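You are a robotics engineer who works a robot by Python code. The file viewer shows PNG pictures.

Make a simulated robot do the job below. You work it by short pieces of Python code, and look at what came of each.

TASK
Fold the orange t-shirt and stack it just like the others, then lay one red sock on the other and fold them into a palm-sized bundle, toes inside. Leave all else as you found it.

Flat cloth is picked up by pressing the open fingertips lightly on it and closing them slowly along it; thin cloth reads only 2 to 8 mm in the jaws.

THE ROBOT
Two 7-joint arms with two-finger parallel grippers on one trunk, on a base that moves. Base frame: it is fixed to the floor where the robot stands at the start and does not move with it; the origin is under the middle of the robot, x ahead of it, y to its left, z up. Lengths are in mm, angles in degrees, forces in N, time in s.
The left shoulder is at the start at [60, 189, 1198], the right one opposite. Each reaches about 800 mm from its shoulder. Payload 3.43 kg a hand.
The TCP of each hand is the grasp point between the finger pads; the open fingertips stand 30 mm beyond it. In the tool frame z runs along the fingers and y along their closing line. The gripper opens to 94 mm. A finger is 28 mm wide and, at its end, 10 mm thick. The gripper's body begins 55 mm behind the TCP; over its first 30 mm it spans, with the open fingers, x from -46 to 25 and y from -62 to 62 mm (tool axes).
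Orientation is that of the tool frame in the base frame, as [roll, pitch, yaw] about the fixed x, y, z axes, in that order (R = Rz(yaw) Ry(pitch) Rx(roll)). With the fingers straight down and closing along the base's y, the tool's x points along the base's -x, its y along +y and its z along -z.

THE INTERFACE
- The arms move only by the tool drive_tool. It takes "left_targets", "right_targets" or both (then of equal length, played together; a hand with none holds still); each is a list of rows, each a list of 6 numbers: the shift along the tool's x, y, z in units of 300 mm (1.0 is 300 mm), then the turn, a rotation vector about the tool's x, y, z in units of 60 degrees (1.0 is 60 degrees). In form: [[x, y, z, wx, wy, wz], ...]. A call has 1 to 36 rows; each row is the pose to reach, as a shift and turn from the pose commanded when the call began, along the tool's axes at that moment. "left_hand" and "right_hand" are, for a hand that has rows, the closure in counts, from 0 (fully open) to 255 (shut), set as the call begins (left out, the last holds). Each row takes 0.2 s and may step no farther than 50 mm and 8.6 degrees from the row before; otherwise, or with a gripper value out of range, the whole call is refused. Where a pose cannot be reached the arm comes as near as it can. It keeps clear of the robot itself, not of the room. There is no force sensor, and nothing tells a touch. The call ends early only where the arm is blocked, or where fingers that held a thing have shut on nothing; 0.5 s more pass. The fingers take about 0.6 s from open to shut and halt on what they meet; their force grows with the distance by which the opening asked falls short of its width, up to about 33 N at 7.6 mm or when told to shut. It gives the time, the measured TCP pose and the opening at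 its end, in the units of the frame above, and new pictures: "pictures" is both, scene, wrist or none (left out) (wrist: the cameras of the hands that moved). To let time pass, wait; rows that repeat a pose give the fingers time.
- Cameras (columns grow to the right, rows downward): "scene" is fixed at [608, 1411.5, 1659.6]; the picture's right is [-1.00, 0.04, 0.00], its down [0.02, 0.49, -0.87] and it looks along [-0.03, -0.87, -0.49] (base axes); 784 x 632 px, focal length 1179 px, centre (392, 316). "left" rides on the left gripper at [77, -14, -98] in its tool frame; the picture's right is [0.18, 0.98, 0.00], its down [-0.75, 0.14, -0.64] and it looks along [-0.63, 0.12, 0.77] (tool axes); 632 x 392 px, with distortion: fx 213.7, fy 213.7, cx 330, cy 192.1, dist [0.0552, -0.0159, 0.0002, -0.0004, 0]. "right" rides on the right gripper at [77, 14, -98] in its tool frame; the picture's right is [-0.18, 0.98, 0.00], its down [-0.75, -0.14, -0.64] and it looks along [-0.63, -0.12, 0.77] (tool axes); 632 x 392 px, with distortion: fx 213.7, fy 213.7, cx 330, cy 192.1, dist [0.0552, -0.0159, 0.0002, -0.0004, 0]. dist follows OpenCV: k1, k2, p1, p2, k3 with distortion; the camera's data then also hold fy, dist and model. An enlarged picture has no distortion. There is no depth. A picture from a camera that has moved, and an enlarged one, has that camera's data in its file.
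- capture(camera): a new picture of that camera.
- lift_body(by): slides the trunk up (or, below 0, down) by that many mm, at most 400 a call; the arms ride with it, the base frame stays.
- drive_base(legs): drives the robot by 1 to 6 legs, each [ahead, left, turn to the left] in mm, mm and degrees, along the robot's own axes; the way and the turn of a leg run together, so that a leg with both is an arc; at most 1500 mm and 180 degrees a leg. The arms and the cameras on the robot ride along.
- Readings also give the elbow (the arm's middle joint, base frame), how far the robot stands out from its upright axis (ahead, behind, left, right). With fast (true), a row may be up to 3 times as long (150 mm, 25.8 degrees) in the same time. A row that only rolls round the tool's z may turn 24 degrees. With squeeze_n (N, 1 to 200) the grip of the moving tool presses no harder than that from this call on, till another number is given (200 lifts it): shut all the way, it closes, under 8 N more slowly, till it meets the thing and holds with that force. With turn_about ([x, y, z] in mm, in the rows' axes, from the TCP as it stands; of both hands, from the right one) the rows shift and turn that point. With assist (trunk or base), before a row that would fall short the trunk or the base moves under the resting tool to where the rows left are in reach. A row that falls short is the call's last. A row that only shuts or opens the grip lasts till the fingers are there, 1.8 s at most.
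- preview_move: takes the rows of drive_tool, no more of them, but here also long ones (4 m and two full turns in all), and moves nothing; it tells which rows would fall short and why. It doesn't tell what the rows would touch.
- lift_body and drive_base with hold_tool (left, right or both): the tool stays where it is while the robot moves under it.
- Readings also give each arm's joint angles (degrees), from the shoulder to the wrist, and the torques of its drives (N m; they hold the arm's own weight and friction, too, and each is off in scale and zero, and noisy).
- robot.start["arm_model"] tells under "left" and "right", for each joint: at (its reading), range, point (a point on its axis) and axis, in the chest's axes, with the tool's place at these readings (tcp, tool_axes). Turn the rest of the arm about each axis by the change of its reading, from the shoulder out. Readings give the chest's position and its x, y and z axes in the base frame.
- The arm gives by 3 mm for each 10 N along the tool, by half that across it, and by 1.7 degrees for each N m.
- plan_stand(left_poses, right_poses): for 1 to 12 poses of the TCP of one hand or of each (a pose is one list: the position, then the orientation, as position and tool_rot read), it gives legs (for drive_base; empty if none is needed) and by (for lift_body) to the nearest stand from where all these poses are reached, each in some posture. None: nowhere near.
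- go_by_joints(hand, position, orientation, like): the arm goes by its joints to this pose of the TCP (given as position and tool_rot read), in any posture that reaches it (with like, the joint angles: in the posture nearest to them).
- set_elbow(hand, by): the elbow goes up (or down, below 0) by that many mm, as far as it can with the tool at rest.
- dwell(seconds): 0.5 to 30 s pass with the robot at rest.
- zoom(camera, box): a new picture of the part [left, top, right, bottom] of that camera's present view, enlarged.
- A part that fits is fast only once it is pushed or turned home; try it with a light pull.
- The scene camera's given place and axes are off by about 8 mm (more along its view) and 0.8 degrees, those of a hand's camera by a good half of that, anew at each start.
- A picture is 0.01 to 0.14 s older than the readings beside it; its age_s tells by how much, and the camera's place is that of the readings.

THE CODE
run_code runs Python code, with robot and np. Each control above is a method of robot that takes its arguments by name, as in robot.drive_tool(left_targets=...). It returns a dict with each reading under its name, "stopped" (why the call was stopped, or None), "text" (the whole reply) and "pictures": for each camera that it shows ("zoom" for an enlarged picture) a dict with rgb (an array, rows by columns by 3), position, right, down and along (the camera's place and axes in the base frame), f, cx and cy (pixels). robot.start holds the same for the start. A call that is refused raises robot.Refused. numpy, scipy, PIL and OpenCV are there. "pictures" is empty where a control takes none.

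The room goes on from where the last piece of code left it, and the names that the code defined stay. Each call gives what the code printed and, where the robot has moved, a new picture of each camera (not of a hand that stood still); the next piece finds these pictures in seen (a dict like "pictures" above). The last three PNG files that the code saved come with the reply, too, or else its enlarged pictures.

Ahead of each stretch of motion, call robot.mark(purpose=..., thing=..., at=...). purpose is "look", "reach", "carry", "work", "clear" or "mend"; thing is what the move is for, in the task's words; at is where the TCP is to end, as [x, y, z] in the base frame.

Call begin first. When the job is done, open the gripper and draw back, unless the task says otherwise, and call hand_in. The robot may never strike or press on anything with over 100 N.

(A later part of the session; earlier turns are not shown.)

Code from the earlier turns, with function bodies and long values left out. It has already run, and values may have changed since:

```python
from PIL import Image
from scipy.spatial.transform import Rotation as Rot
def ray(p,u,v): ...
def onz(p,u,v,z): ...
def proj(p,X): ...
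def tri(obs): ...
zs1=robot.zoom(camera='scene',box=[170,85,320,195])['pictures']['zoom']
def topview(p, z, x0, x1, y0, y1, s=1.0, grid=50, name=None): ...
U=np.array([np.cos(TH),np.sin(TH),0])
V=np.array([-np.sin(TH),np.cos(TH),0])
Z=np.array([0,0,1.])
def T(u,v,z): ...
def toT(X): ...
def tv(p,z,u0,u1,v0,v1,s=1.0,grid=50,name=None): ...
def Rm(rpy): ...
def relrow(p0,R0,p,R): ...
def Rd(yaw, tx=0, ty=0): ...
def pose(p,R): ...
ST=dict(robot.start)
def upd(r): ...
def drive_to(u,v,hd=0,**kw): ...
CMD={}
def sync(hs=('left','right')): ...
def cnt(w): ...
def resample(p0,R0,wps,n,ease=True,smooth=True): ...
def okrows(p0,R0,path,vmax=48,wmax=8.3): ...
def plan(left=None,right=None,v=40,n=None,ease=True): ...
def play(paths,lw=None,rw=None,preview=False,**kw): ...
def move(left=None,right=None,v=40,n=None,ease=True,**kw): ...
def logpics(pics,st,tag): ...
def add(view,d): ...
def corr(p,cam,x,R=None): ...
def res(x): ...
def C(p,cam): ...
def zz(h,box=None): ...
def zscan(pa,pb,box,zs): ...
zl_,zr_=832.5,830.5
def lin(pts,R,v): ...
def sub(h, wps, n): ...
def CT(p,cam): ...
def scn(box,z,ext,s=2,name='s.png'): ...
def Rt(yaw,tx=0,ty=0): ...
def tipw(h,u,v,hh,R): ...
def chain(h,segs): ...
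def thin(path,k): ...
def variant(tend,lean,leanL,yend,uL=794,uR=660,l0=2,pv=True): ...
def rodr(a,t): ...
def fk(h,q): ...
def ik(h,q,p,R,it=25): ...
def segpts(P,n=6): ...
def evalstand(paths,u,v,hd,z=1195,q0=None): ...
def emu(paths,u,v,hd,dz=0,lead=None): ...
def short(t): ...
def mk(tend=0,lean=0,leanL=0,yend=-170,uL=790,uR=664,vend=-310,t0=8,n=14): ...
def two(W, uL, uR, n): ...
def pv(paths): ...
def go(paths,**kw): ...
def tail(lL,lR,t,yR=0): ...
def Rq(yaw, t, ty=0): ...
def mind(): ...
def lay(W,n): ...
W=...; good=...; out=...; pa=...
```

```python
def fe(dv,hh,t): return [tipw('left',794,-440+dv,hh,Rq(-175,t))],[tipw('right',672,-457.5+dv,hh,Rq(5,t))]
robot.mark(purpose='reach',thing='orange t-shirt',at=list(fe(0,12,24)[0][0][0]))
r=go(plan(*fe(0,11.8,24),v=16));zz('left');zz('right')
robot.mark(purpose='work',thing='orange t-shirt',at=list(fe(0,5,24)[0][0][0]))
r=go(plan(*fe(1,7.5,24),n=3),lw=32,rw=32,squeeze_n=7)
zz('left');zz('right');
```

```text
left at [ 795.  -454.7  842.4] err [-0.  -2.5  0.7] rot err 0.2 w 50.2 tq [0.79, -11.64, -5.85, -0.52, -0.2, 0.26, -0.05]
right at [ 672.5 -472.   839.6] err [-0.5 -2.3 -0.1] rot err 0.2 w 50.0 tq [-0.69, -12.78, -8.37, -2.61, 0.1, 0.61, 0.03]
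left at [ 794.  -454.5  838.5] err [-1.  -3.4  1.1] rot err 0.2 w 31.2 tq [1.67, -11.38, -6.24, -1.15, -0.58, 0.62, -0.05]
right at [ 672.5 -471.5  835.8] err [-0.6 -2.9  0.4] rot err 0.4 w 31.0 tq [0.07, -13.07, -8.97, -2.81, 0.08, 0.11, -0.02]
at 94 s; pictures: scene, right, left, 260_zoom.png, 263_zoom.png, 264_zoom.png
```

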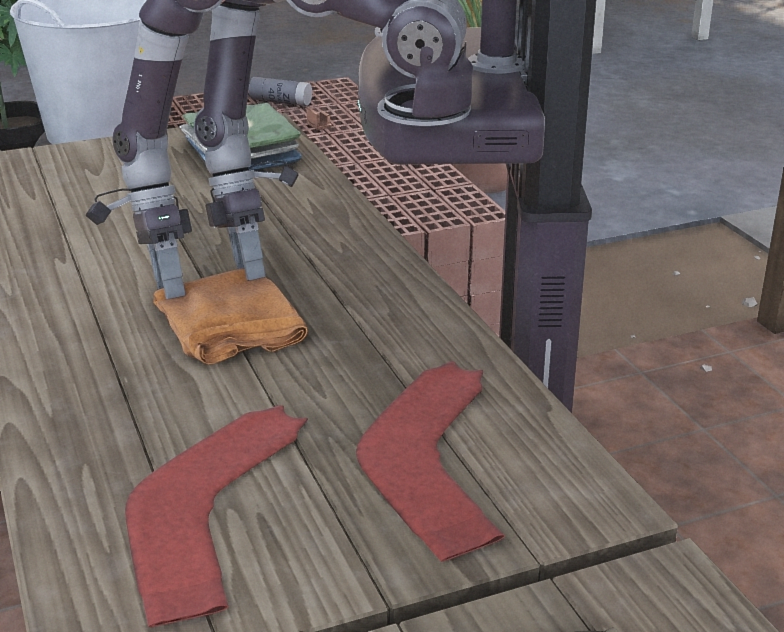

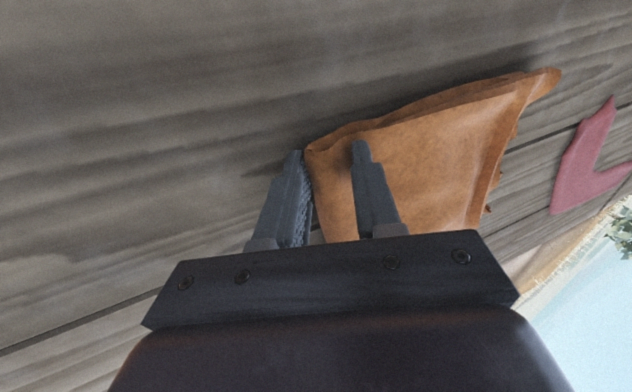

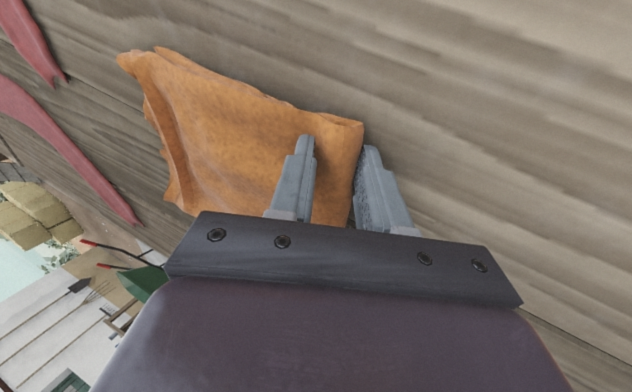

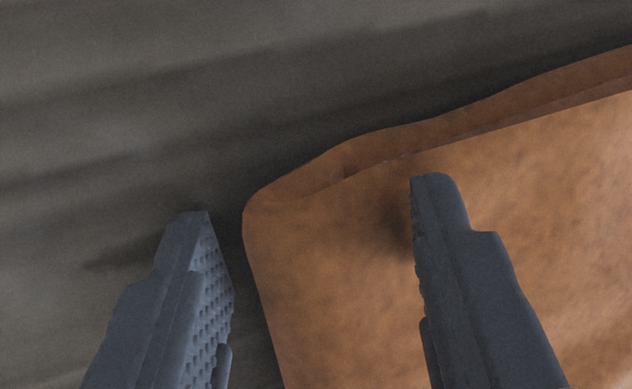

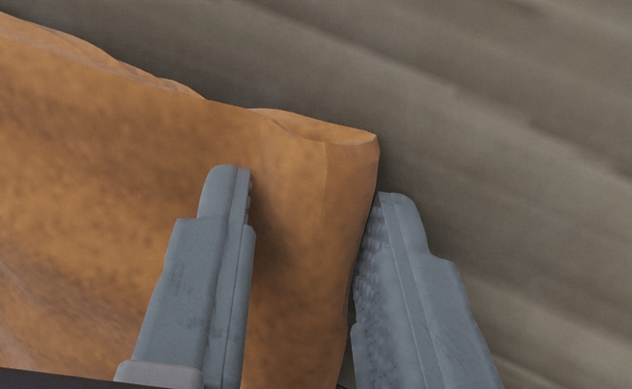

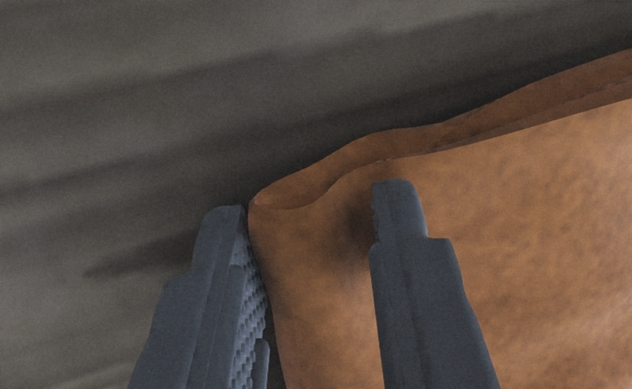

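```python
r=go(plan(*fe(6,4.2,20),n=2),lw=20,rw=20,squeeze_n=7)
r=go(plan(*fe(9,3.8,20),n=2),lw=0,rw=0,squeeze_n=20)
zz('left');zz('right');robot.zoom(camera='scene',box=[110,200,340,390]);
```

```text
left at [ 794.1 -446.1  835.8] err [-0.7 -1.9  0.9] rot err 0.2 w 18.0 tq [0.7, -11.19, -6.4, -0.22, -0.15, 0.3, -0.07]
right at [ 672.6 -463.9  833.5] err [-0.3 -2.2  0.6] rot err 0.4 w 20.8 tq [0.38, -13.07, -7.96, -1.92, 0.05, 0.49, 0.0]
left at [ 794.  -443.9  836.7] err [-0.9 -2.7  2.2] rot err 0.5 w 9.0 tq [0.91, -10.82, -5.59, -1.19, -0.12, -0.09, -0.07]
right at [ 673.3 -461.1  834.7] err [ 0.4 -2.4  2.2] rot err 0.7 w 10.5 tq [0.45, -10.77, -6.54, -1.5, -0.13, 0.11, -0.02]
at 96 s; pictures: scene, right, left, 270_zoom.png, 271_zoom.png, 272_zoom.png
```

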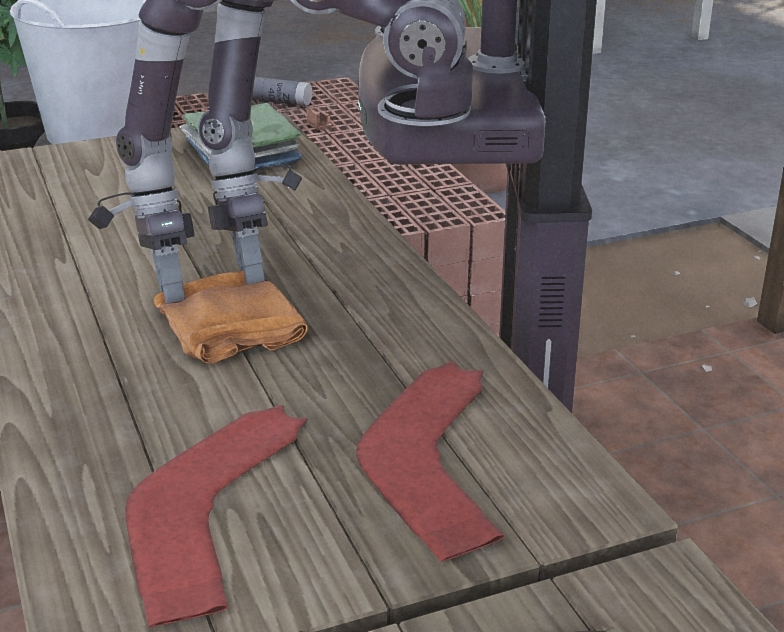

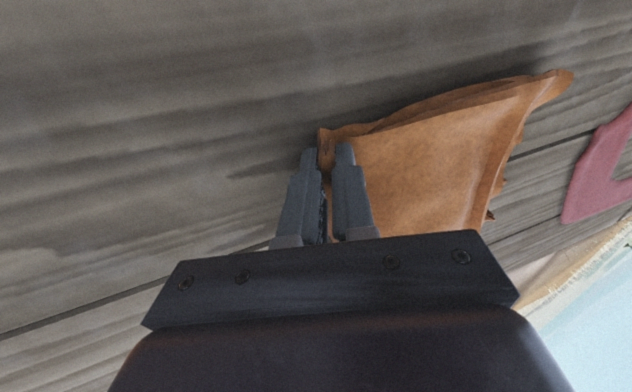

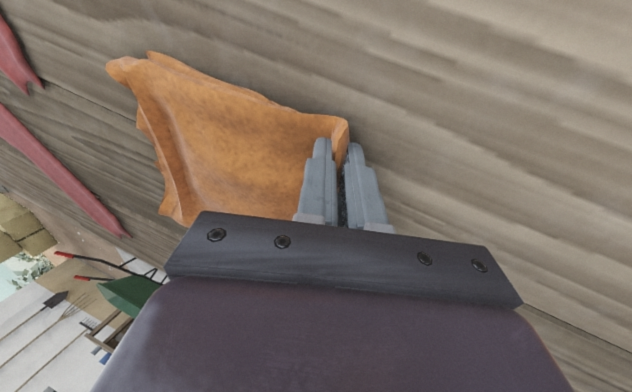

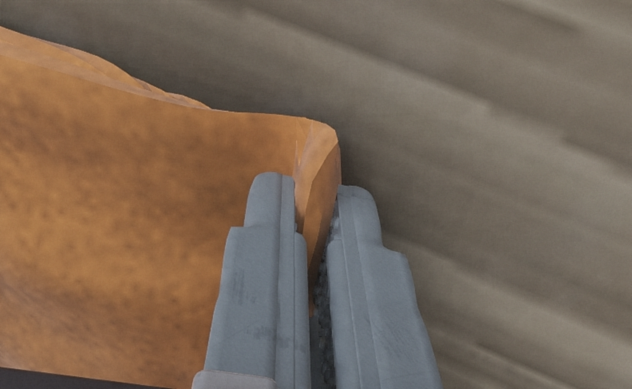

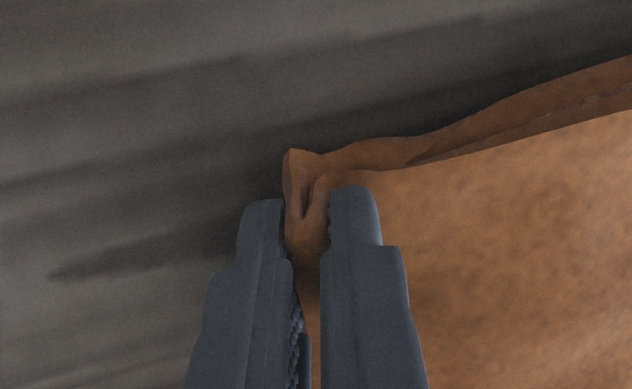

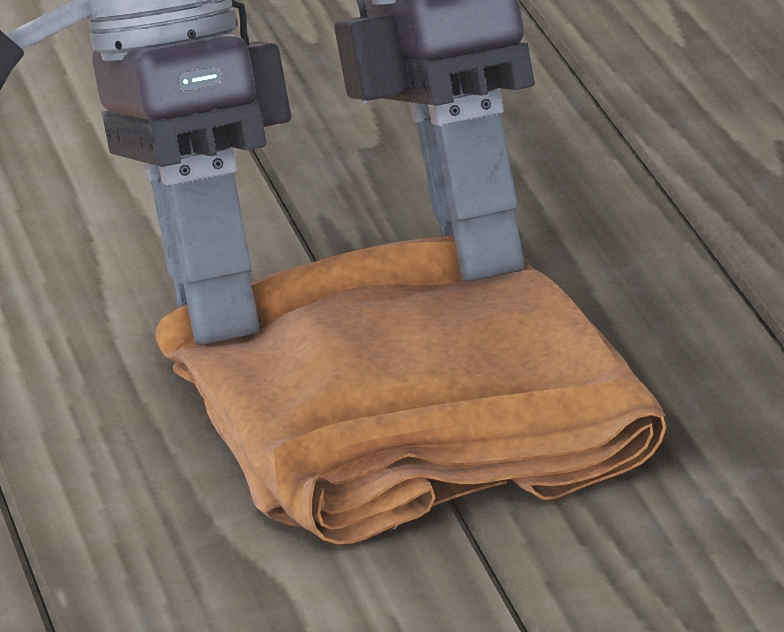

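```python
robot.mark(purpose='carry',thing='orange t-shirt',at=list(T(733,-420,zl_+315)))
a=fe(18,45,12);b=fe(35,112,0)
p=plan(a[0]+b[0],a[1]+b[1],v=20)
print([x[1].round() for x in evalstand(p,*toT(ST['chest position'])[:2],-19.9,1204)])
r=go(p,lw=0,rw=0,squeeze_n=25)
robot.zoom(camera='scene',box=[100,170,350,390]);
if min(ST['left_gripper_width'],ST['right_gripper_width'])>5:
    r=upd(robot.lift_body(by=200));sync();print(toT(ST['left_position']),toT(ST['right_position']),ST['left_gripper_width'],ST['right_gripper_width'],ST['trunk travel left (down, up)'])
robot.zoom(camera='scene',box=[50,50,400,390]);
```

```text
[np.float64(121.0), np.float64(121.0), np.float64(121.0), np.float64(121.0), np.float64(120.0), np.float64(120.0), np.float64(119.0), np.float64(118.0)]
left at [ 793.9 -407.2  944.2] err [-0.1 -2.2 -0.3] rot err 0.4 w 7.5 tq [0.25, -11.92, -7.29, -1.5, -0.14, -0.01, 0.02]
right at [ 672.8 -424.8  942.6] err [ 0.8 -2.3  0.1] rot err 0.2 w 8.5 tq [0.49, -13.92, -9.1, -3.14, 0.0, 0.4, -0.05]
[ 794.1 -406.8 1144.2] [ 672.7 -424.6 1142. ] 7.5 8.5 [-977.0, 13.0]
at 101 s; pictures: scene, right, left, 276_zoom.png, 278_zoom.png
```

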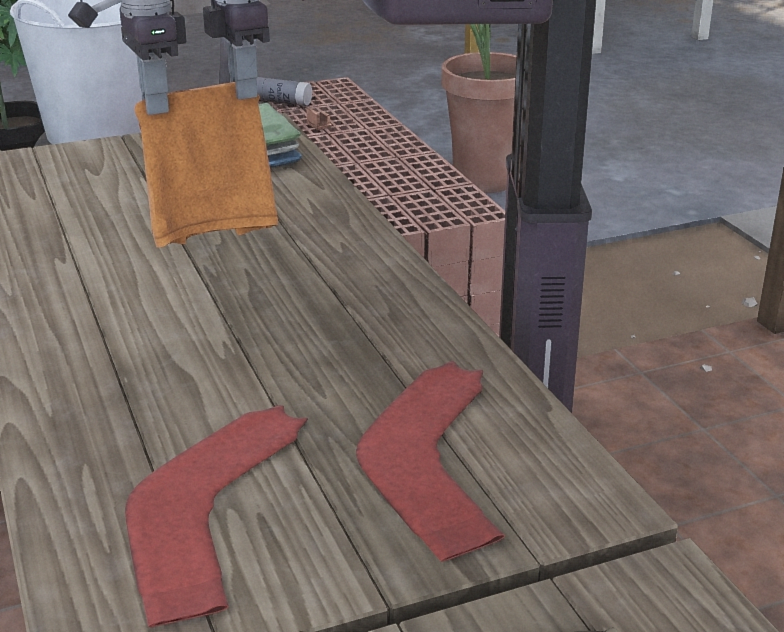

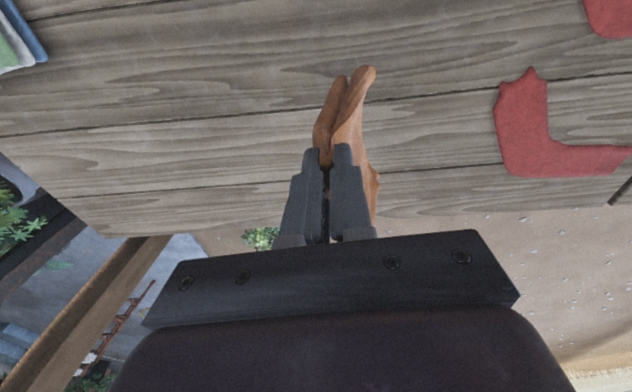

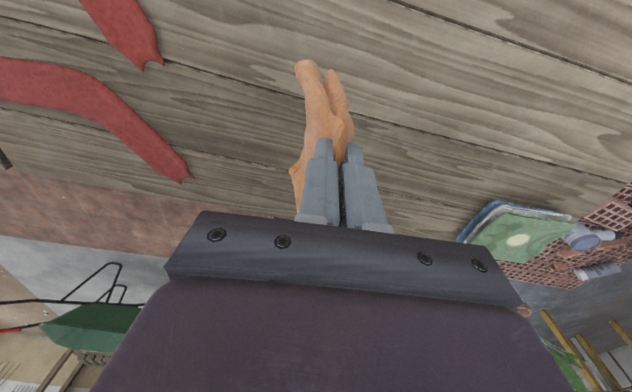

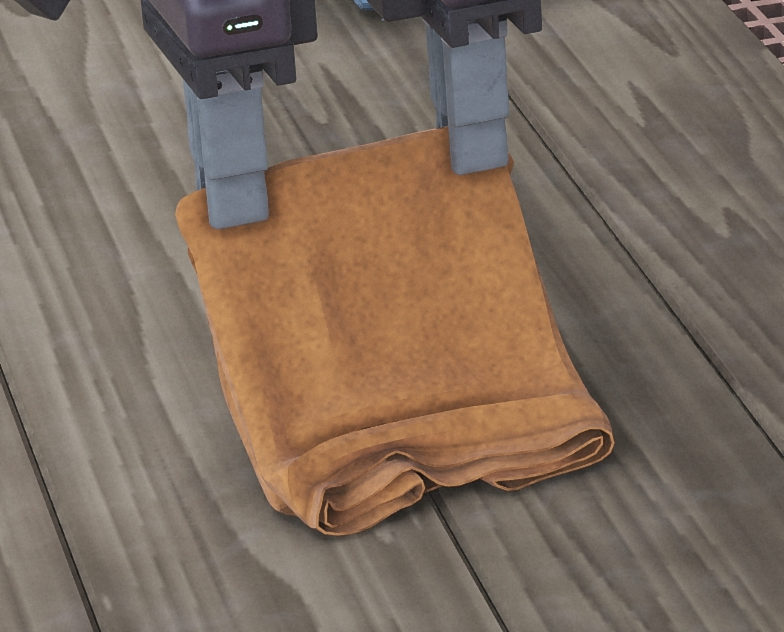

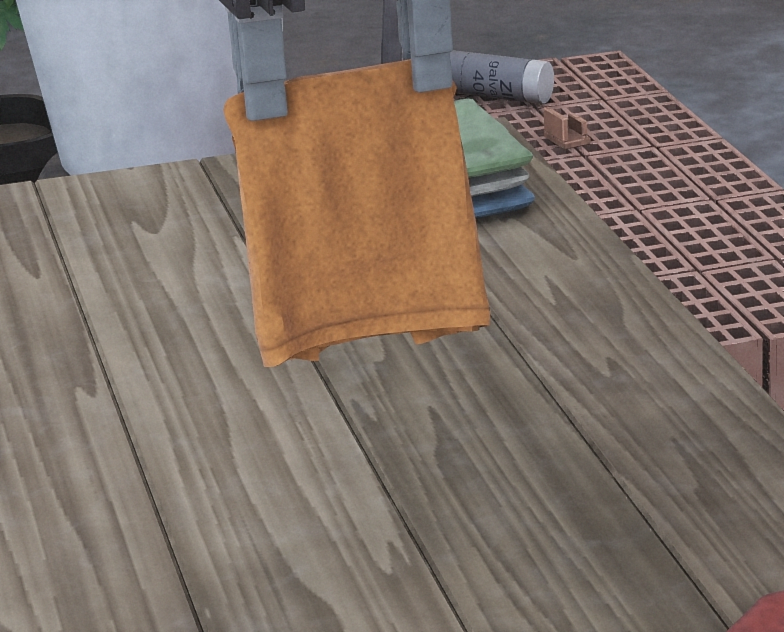

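```python
zz_=robot.zoom(camera='scene',box=[50,50,400,390])['pictures']['zoom'];ps=CT(zz_,'scene')
for uv,v in [((262,365),-385),((489,325),-402),((224,100),-405),((456,88),-428)]:
    o,d=ray(ps,*uv);print(toT(o+d*((v-o@V)/(d@V))))
robot.mark(purpose='carry',thing='orange t-shirt',at=list(T(548,-1065,zl_+312)))
r=drive_to(205,-660,-52);sync()
print(toT(ST['left_position']),toT(ST['right_position']),ST['left_gripper_width'],ST['right_gripper_width'],ST['left_joint angles'],ST['right_joint angles'])
SL=robot.capture(camera='left')['pictures']['left'];SR=robot.capture(camera='right')['pictures']['right']
tv(CT(SL,'left'),856,400,700,-1150,-820,s=2.5,name='a.png');tv(CT(SR,'right'),856,400,700,-1150,-820,s=2.5,name='b.png');tv(CT(zs1,'scene'),856,400,700,-1150,-820,s=2.5,name='s.png');
```

```text
[ 822.7 -385.   921.9]
[ 640.1 -402.   916.1]
[ 825.4 -405.  1124.5]
[ 648.5 -428.  1103.3]
base [ 204.1 -662.3    0. ] -51.6 None
[ 652.  -844.6 1144.2] [ 539.6 -795.6 1142.7] 7.5 8.2 [7.6, 39.5, 12.3, 110.5, -1.3, 17.4, -161.5] [-55.7, 57.1, -6.1, 98.4, -0.2, 30.4, 30.9]
at 104 s; pictures: scene, right, left, a.png, b.png, s.png
```

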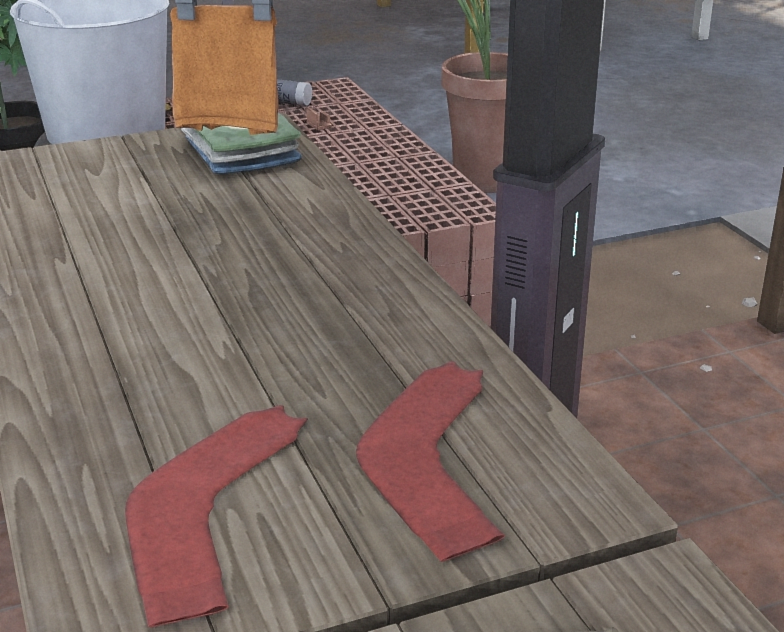

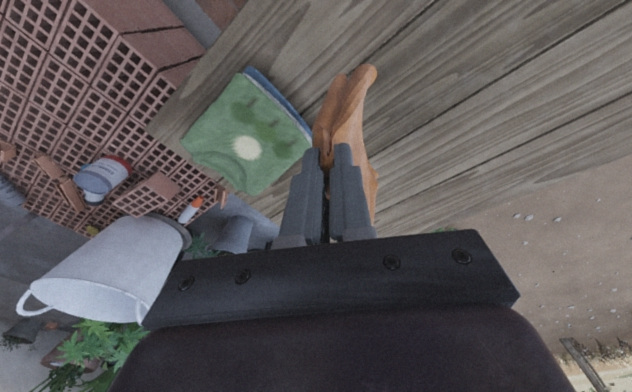

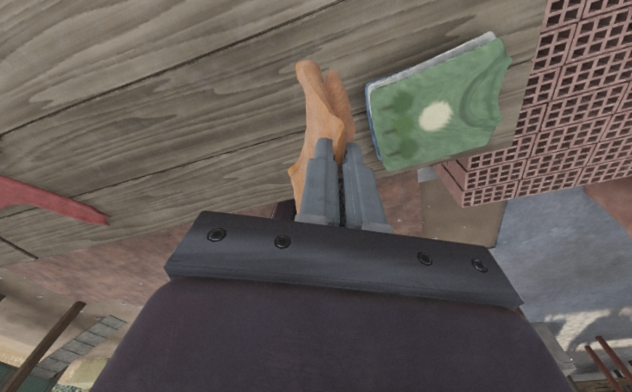

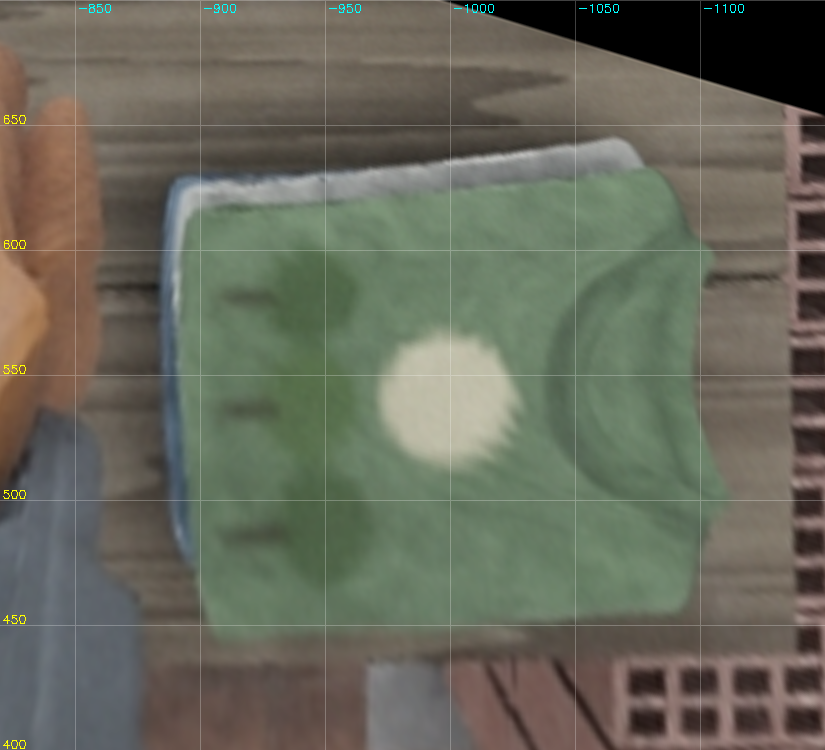

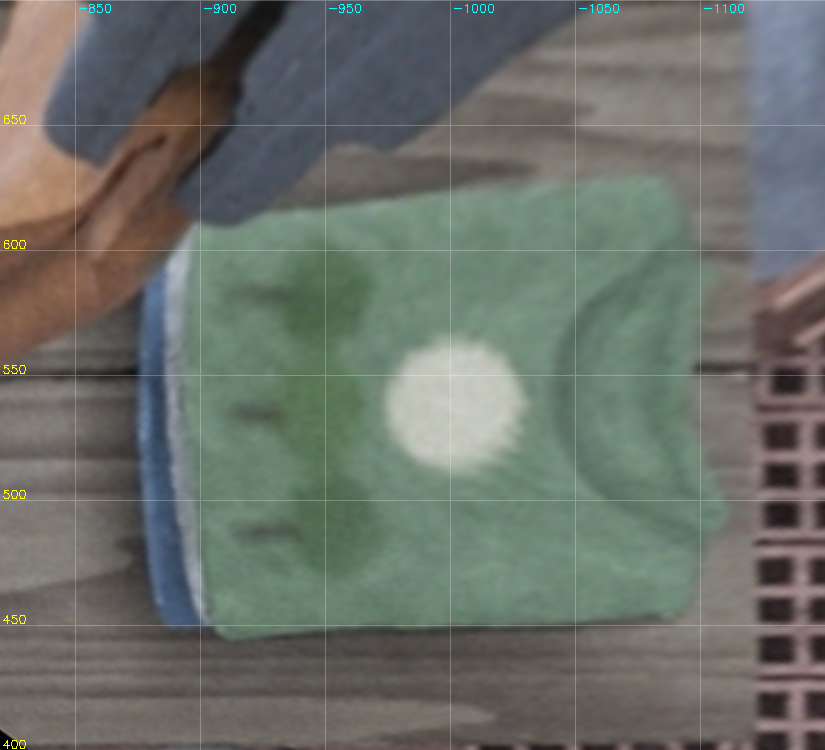

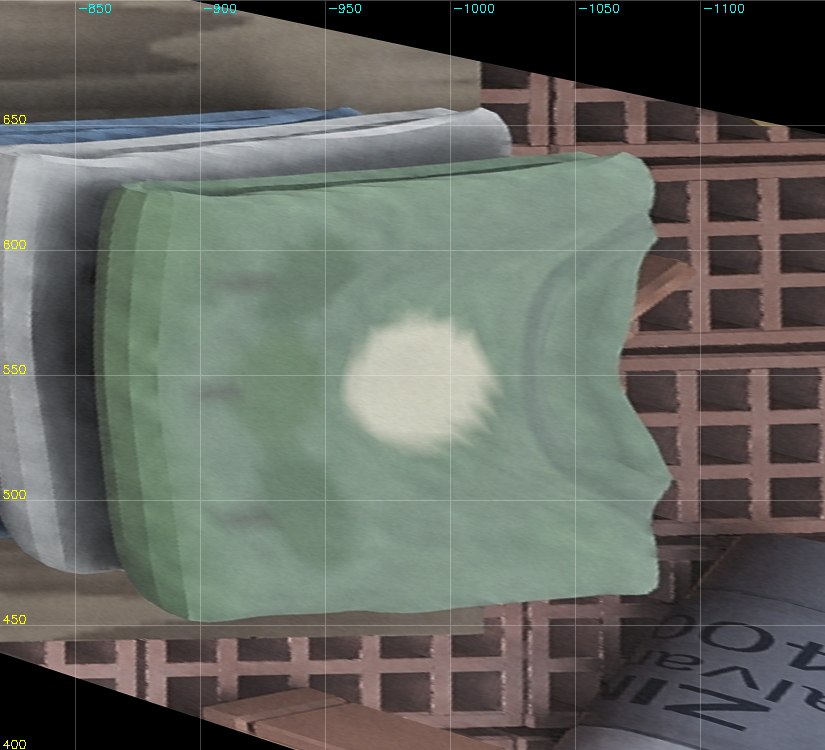

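```python
def hands(v,H,t=0,yL=-176,du=0):
    c=531.5+(-900-v)*12/190+du
    return tipw('left',c+60.5,v+4.8-1.7,H+54,Rq(yL,t)),tipw('right',c-61.5,v-4.8+.6,H+54,Rq(2,t))
def twop(W,n):
    hs=[hands(*w) for w in W]
    return {'left':sub('left',[x[0] for x in hs],n),'right':sub('right',[x[1] for x in hs],n)}
def rigid(mid1,phi1,n):
    # carry both hands as one bar
    mid0=(CMD['left'][0]+CMD['right'][0])/2;d=CMD['left'][0]-CMD['right'][0]
    phi0=np.degrees(np.arctan2(d@V,d@U));t=np.arange(1,n+1)/n;t=0.3*t+0.7*(.5-.5*np.cos(np.pi*t))
    out={}
    for h in CMD:
        out[h]=[]
        for s in t:
            Q=Rot.from_rotvec(Z*np.radians((phi1-phi0)*s)).as_matrix()
            out[h].append((mid0+(mid1-mid0)*s+Q@(CMD[h][0]-mid0),Q@CMD[h][1]))
    return out
e=hands(-1125,232);p=rigid((e[0][0]+e[1][0])/2,4.5,14)
Wl=[(-1122,190),(-1095,183),(-1062,176),(-1028,150),(-988,112,-2),(-948,70,-7,-173),(-918,35,-12,-170),(-910,22,-14,-168)]
save=dict(CMD)
for h in p: CMD[h]=p[h][-1]
p2=twop(Wl,20);CMD.update(save)
full={h:p[h]+p2[h] for h in p}
print(short(pv(full)))
for e_,d,q in evalstand(full,*toT(ST['chest position'])[:2],-51.6,ST['chest position'][2])[::3]: print(round(e_,1),round(d),q['left'],q['right'])
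```

```text
left hand: row 13, 14, 15, 16, 17, 18 (row 13: joint 6 at its end; short by 6.0 mm and 1.0 degrees
0.2 117 [   6.   41.   12.  109.   -1.   18. -160.] [-54.  57.  -6.  99.  -0.  30.  29.]
0.0 116 [   0.   46.    9.  101.   -1.   23. -149.] [-46.  56.  -5. 101.   0.  28.  15.]
0.0 115 [  -7.   55.    5.   87.   -1.   33. -134.] [-33.  58.  -5.  99.   0.  28.  -6.]
0.0 116 [ -13.   68.   -1.   68.   -0.   45. -121.] [-22.  63.  -7.  92.   0.  32. -25.]
4.3 118 [ -16.   78.   -5.   51.   -0.   55. -112.] [-15.  67.  -9.  84.   0.  37. -37.]
6.8 118 [ -16.   93.  -22.   54.   -0.   55. -110.] [-14.  72.  -8.  81.   0.  35. -39.]
0.3 119 [ -16.   88.  -12.   52.    0.   52. -109.] [-16.  73.  -7.  83.  -0.  32. -38.]
0.4 120 [ -14.   79.   -8.   71.    0.   39. -111.] [-20.  70.  -4.  89.  -0.  25. -34.]
0.0 122 [ -11.   76.   -2.   82.    1.   24. -114.] [-26.  73.  -1.  92.  -3.  16. -25.]
0.2 122 [  -7.   70.   20.   80.   37.    5. -152.] [-36.  76.   9.  86. -42.   9.  24.]
0.4 122 [  -2.   55.   72.   38.   57.    8. -172.] [-45.  75.  27.  69. -64.  13.  54.]
0.1 122 [  -1.   56.   81.   27.   58.    9. -172.] [-47.  76.  29.  65. -65.  15.  57.]
at 106 s; pictures: scene
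```

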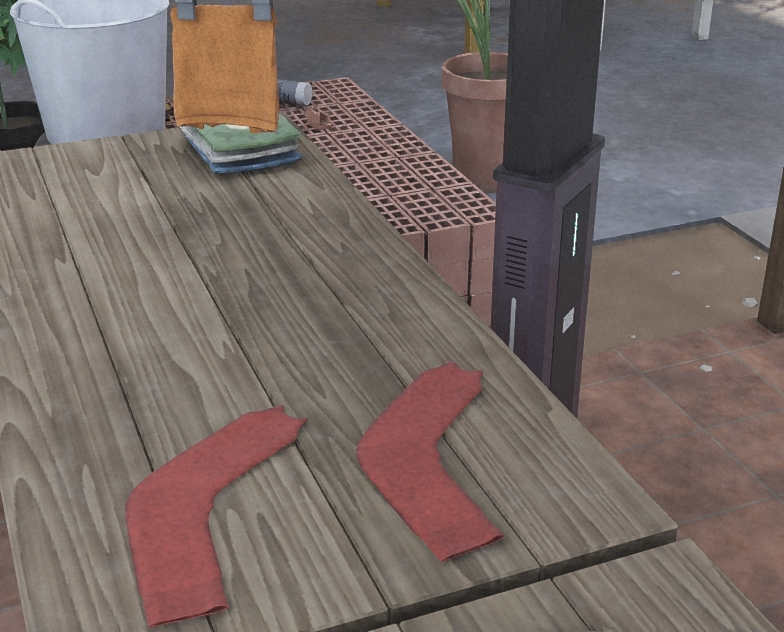

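```python
e=hands(-1120,228,-6);p=rigid((e[0][0]+e[1][0])/2,4.5,14)
for h,k in (('left',0),('right',1)):
    dp=e[k][0]-p[h][-1][0];dR=Rot.from_matrix(e[k][1]@p[h][-1][1].T).as_rotvec()
    p[h]=[(q+dp*s,Rot.from_rotvec(dR*s).as_matrix()@Q) for (q,Q),s in zip(p[h],(np.arange(1,15)/14)**2)]
Wl=[(-1118,190,-6),(-1095,183,-6),(-1062,176,-6),(-1028,150,-6),(-988,112,-6),(-948,70,-7,-174),(-918,35,-8,-172),(-910,22,-9,-170)]
save=dict(CMD)
for h in p: CMD[h]=p[h][-1]
p2=twop(Wl,20);CMD.update(save)
full={h:p[h]+p2[h] for h in p}
t=pv(full);print(short(t))
if 'every' in t:
    r=go(p,pictures='wrist')
    zq=robot.zoom(camera='scene',box=[140,10,340,190])['pictures']['zoom'];Image.fromarray(zq['rgb']).save('z.png')
    tv(CT(r['pictures']['left'],'left'),885,400,720,-1200,-900,s=2,name='a.png');tv(CT(r['pictures']['right'],'right'),885,400,720,-1200,-900,s=2,name='b.png');
```

```text
every row is in reach
left at [  606.3 -1113.5  1114.5] err [0.7 0.3 0.2] rot err 0.2 w 7.2 tq [0.61, -15.94, -9.07, -3.22, 0.05, -0.02, -0.05]
right at [  483.6 -1120.9  1112.4] err [-0.1  0.2  0.1] rot err 0.2 w 8.2 tq [0.21, -15.04, -9.9, -3.67, -0.2, 0.07, -0.1]
at 110 s; pictures: scene, right, left, z.png, a.png, b.png
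```

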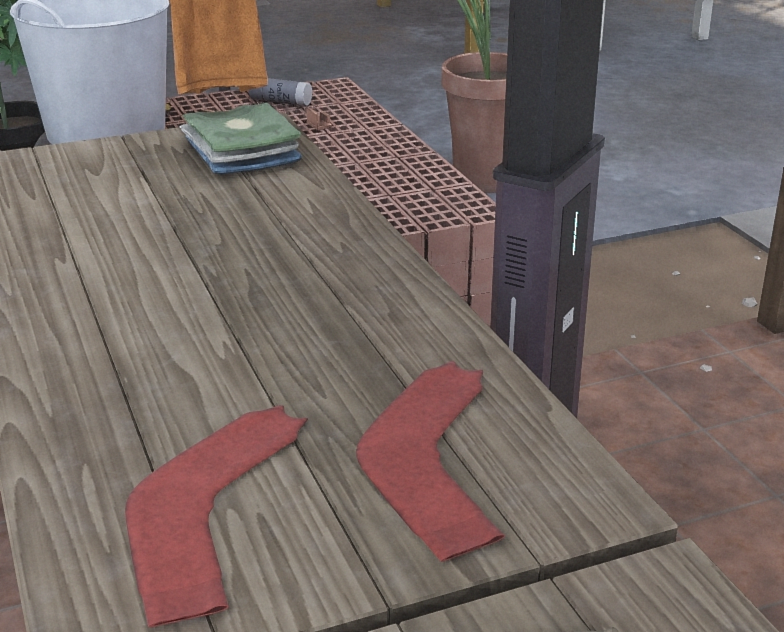

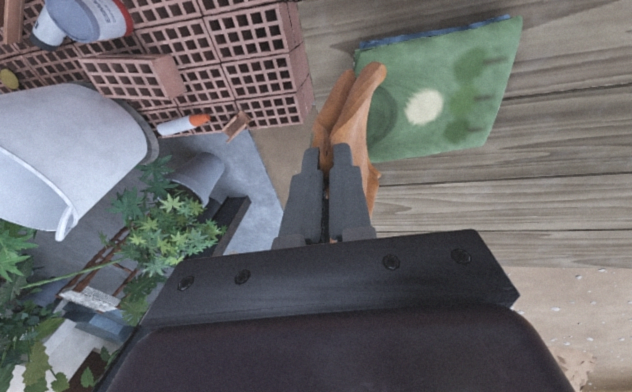

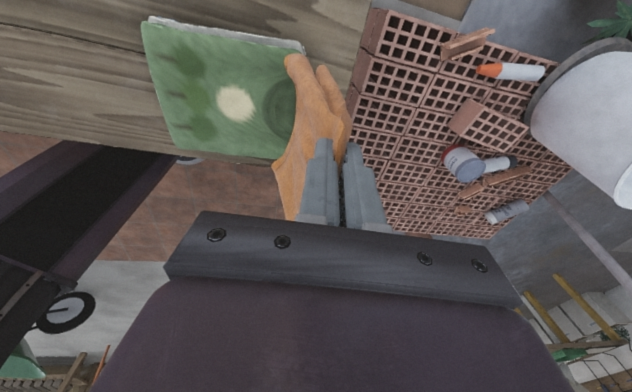

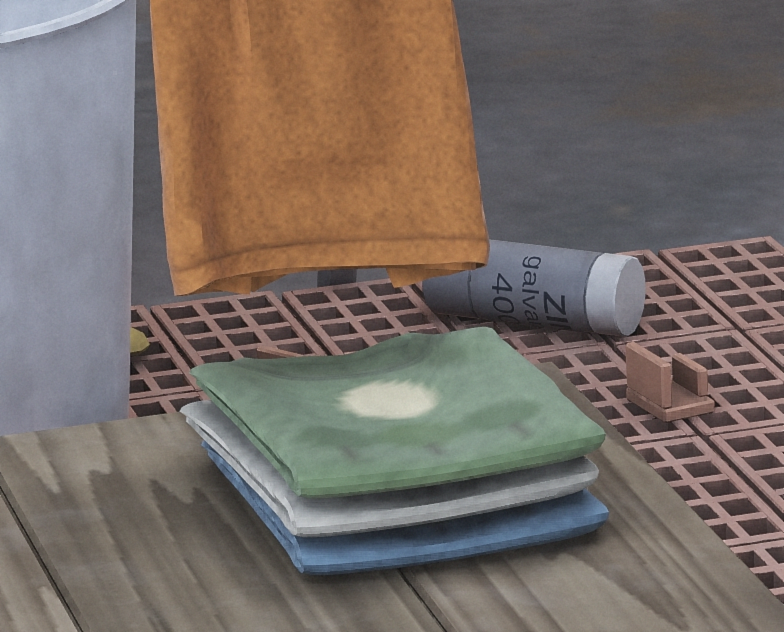

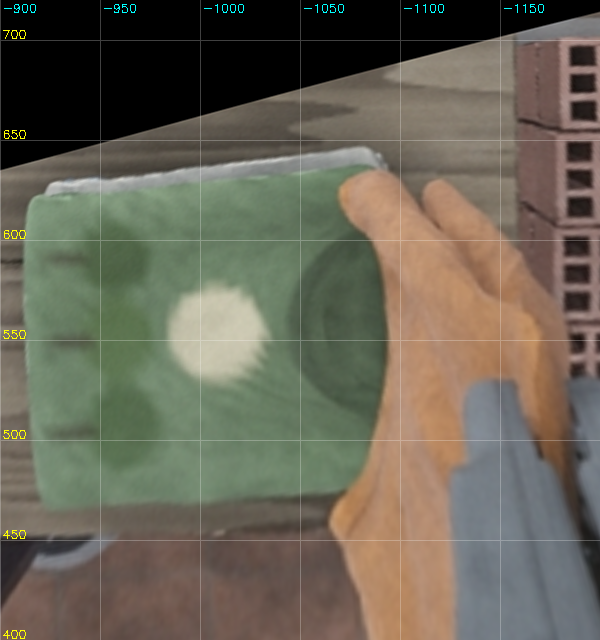

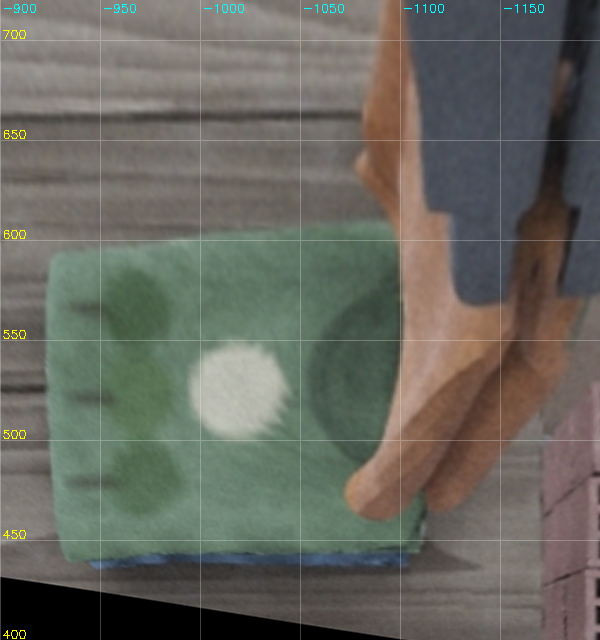

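```python
W1=[(-1146,212,-12,-176,-3),(-1146,184,-12,-176,-3),(-1115,181,-10,-176,-3),(-1085,178,-8,-176,-3),(-1058,168,-7,-176,-3)]
p=twop(W1,12);t=pv(p);print(short(t))
if 'every' in t:
    r=go(p,pictures='wrist')
    zq=robot.zoom(camera='scene',box=[140,10,340,190])['pictures']['zoom'];Image.fromarray(zq['rgb']).save('z.png')
    tv(CT(r['pictures']['left'],'left'),862,400,720,-1200,-860,s=2,name='a.png');tv(CT(r['pictures']['right'],'right'),862,400,720,-1200,-860,s=2,name='b.png');
```

```text
every row is in reach
left at [  599.  -1050.3  1053.6] err [ 0.3  1.  -0.7] rot err 0.3 w 7.2 tq [1.04, -14.93, -8.06, -2.56, -0.07, 0.01, -0.03]
right at [  477.7 -1058.5  1052.2] err [ 1.   0.1 -0.1] rot err 0.3 w 8.2 tq [0.65, -14.61, -9.43, -2.79, -0.15, 0.08, -0.08]
at 114 s; pictures: scene, right, left, z.png, a.png, b.png
```

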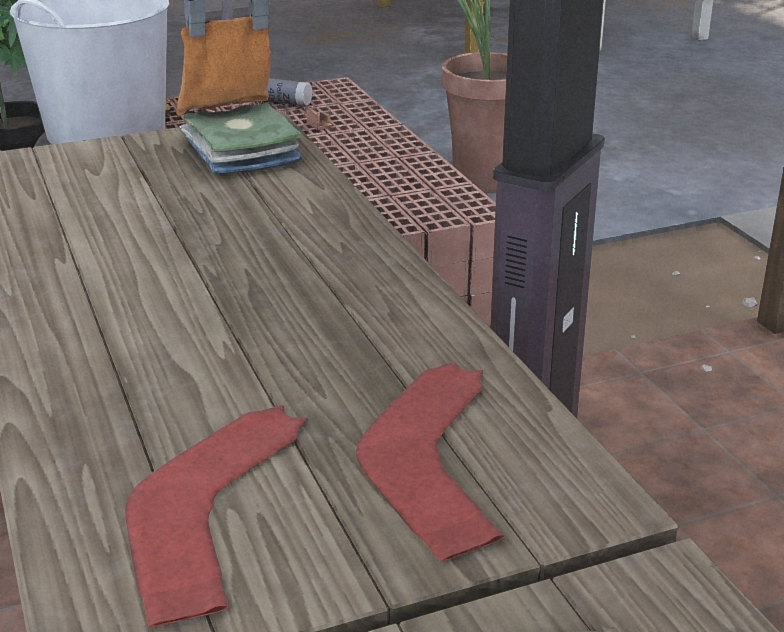

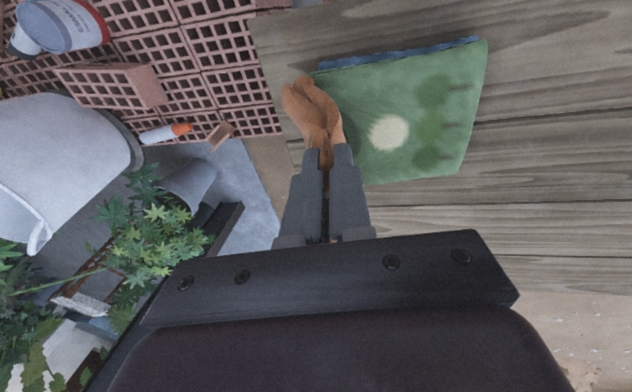

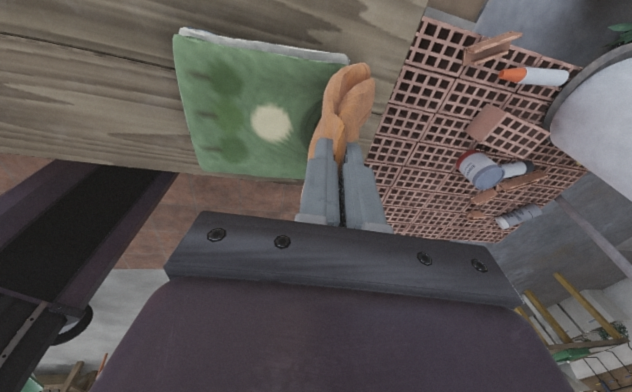

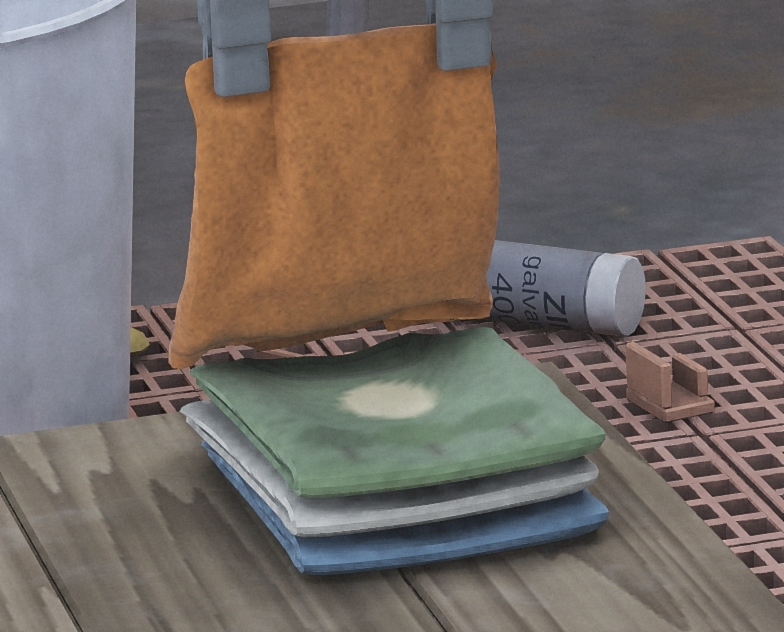

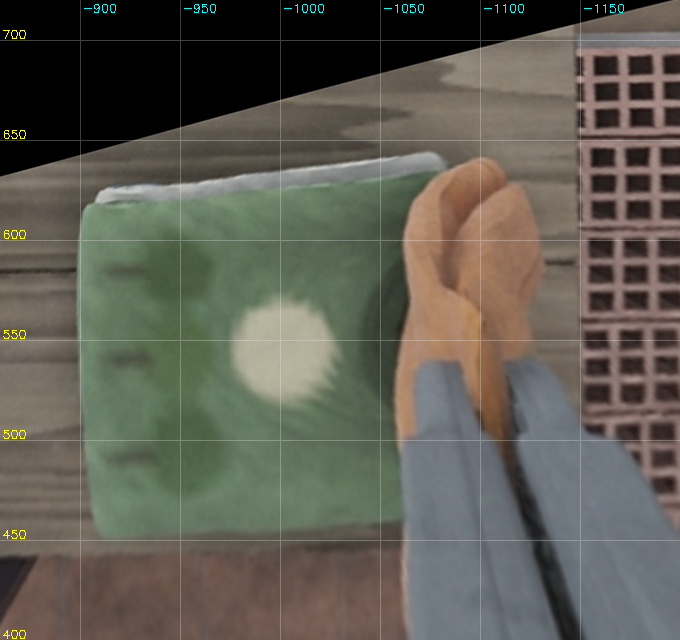

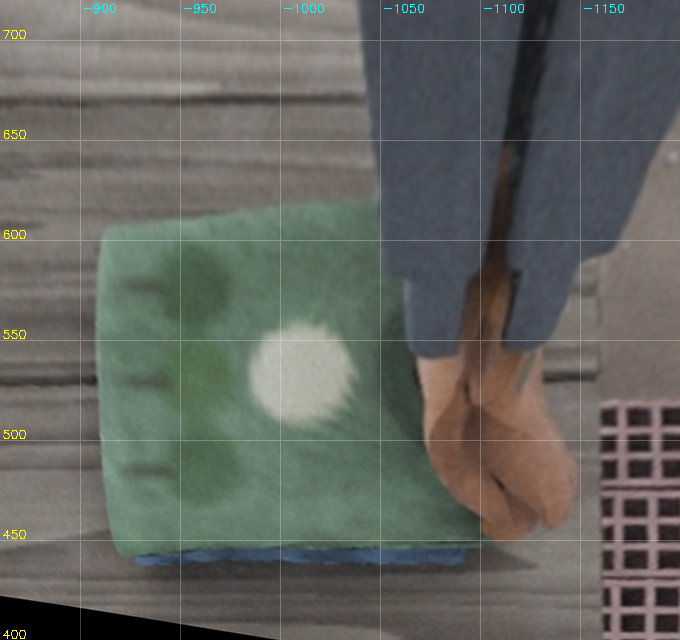

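```python
W2=[(-1028,145,-6,-176,-3),(-992,110,-6,-176,-3),(-955,72,-7,-174,-2),(-926,38,-8,-172,-1)]
robot.mark(purpose='carry',thing='orange t-shirt',at=list(hands(-915,22)[0][0]))
p=twop(W2,12);t=pv(p);print(short(t))
if 'every' in t:
    r=go(p,pictures='wrist');print(ST['left_joint angles'],ST['right_joint angles'],mind())
    zq=robot.zoom(camera='scene',box=[150,50,330,190])['pictures']['zoom'];Image.fromarray(zq['rgb']).save('z.png')
    tv(CT(r['pictures']['left'],'left'),868,400,720,-1200,-840,s=2,name='a.png');tv(CT(r['pictures']['right'],'right'),868,400,720,-1200,-840,s=2,name='b.png');
```

```text
every row is in reach
left at [ 593.  -918.1  924.2] err [ 0.8  0.6 -0. ] rot err 0.3 w 7.2 tq [0.58, -11.91, -5.43, -0.91, 0.04, -0.03, -0.01]
right at [ 471.  -926.1  921.9] err [ 0.7 -0.1 -0.3] rot err 0.4 w 8.2 tq [0.2, -14.21, -7.76, -1.73, -0.22, 0.25, -0.04]
[-4.5, 61.1, 51.6, 56.1, 41.0, 5.4, -156.5] [-40.9, 77.6, 17.6, 77.1, -54.5, 9.3, 41.5] (122, np.float64(4.8), np.float64(4.9))
at 118 s; pictures: scene, right, left, z.png, a.png, b.png
```

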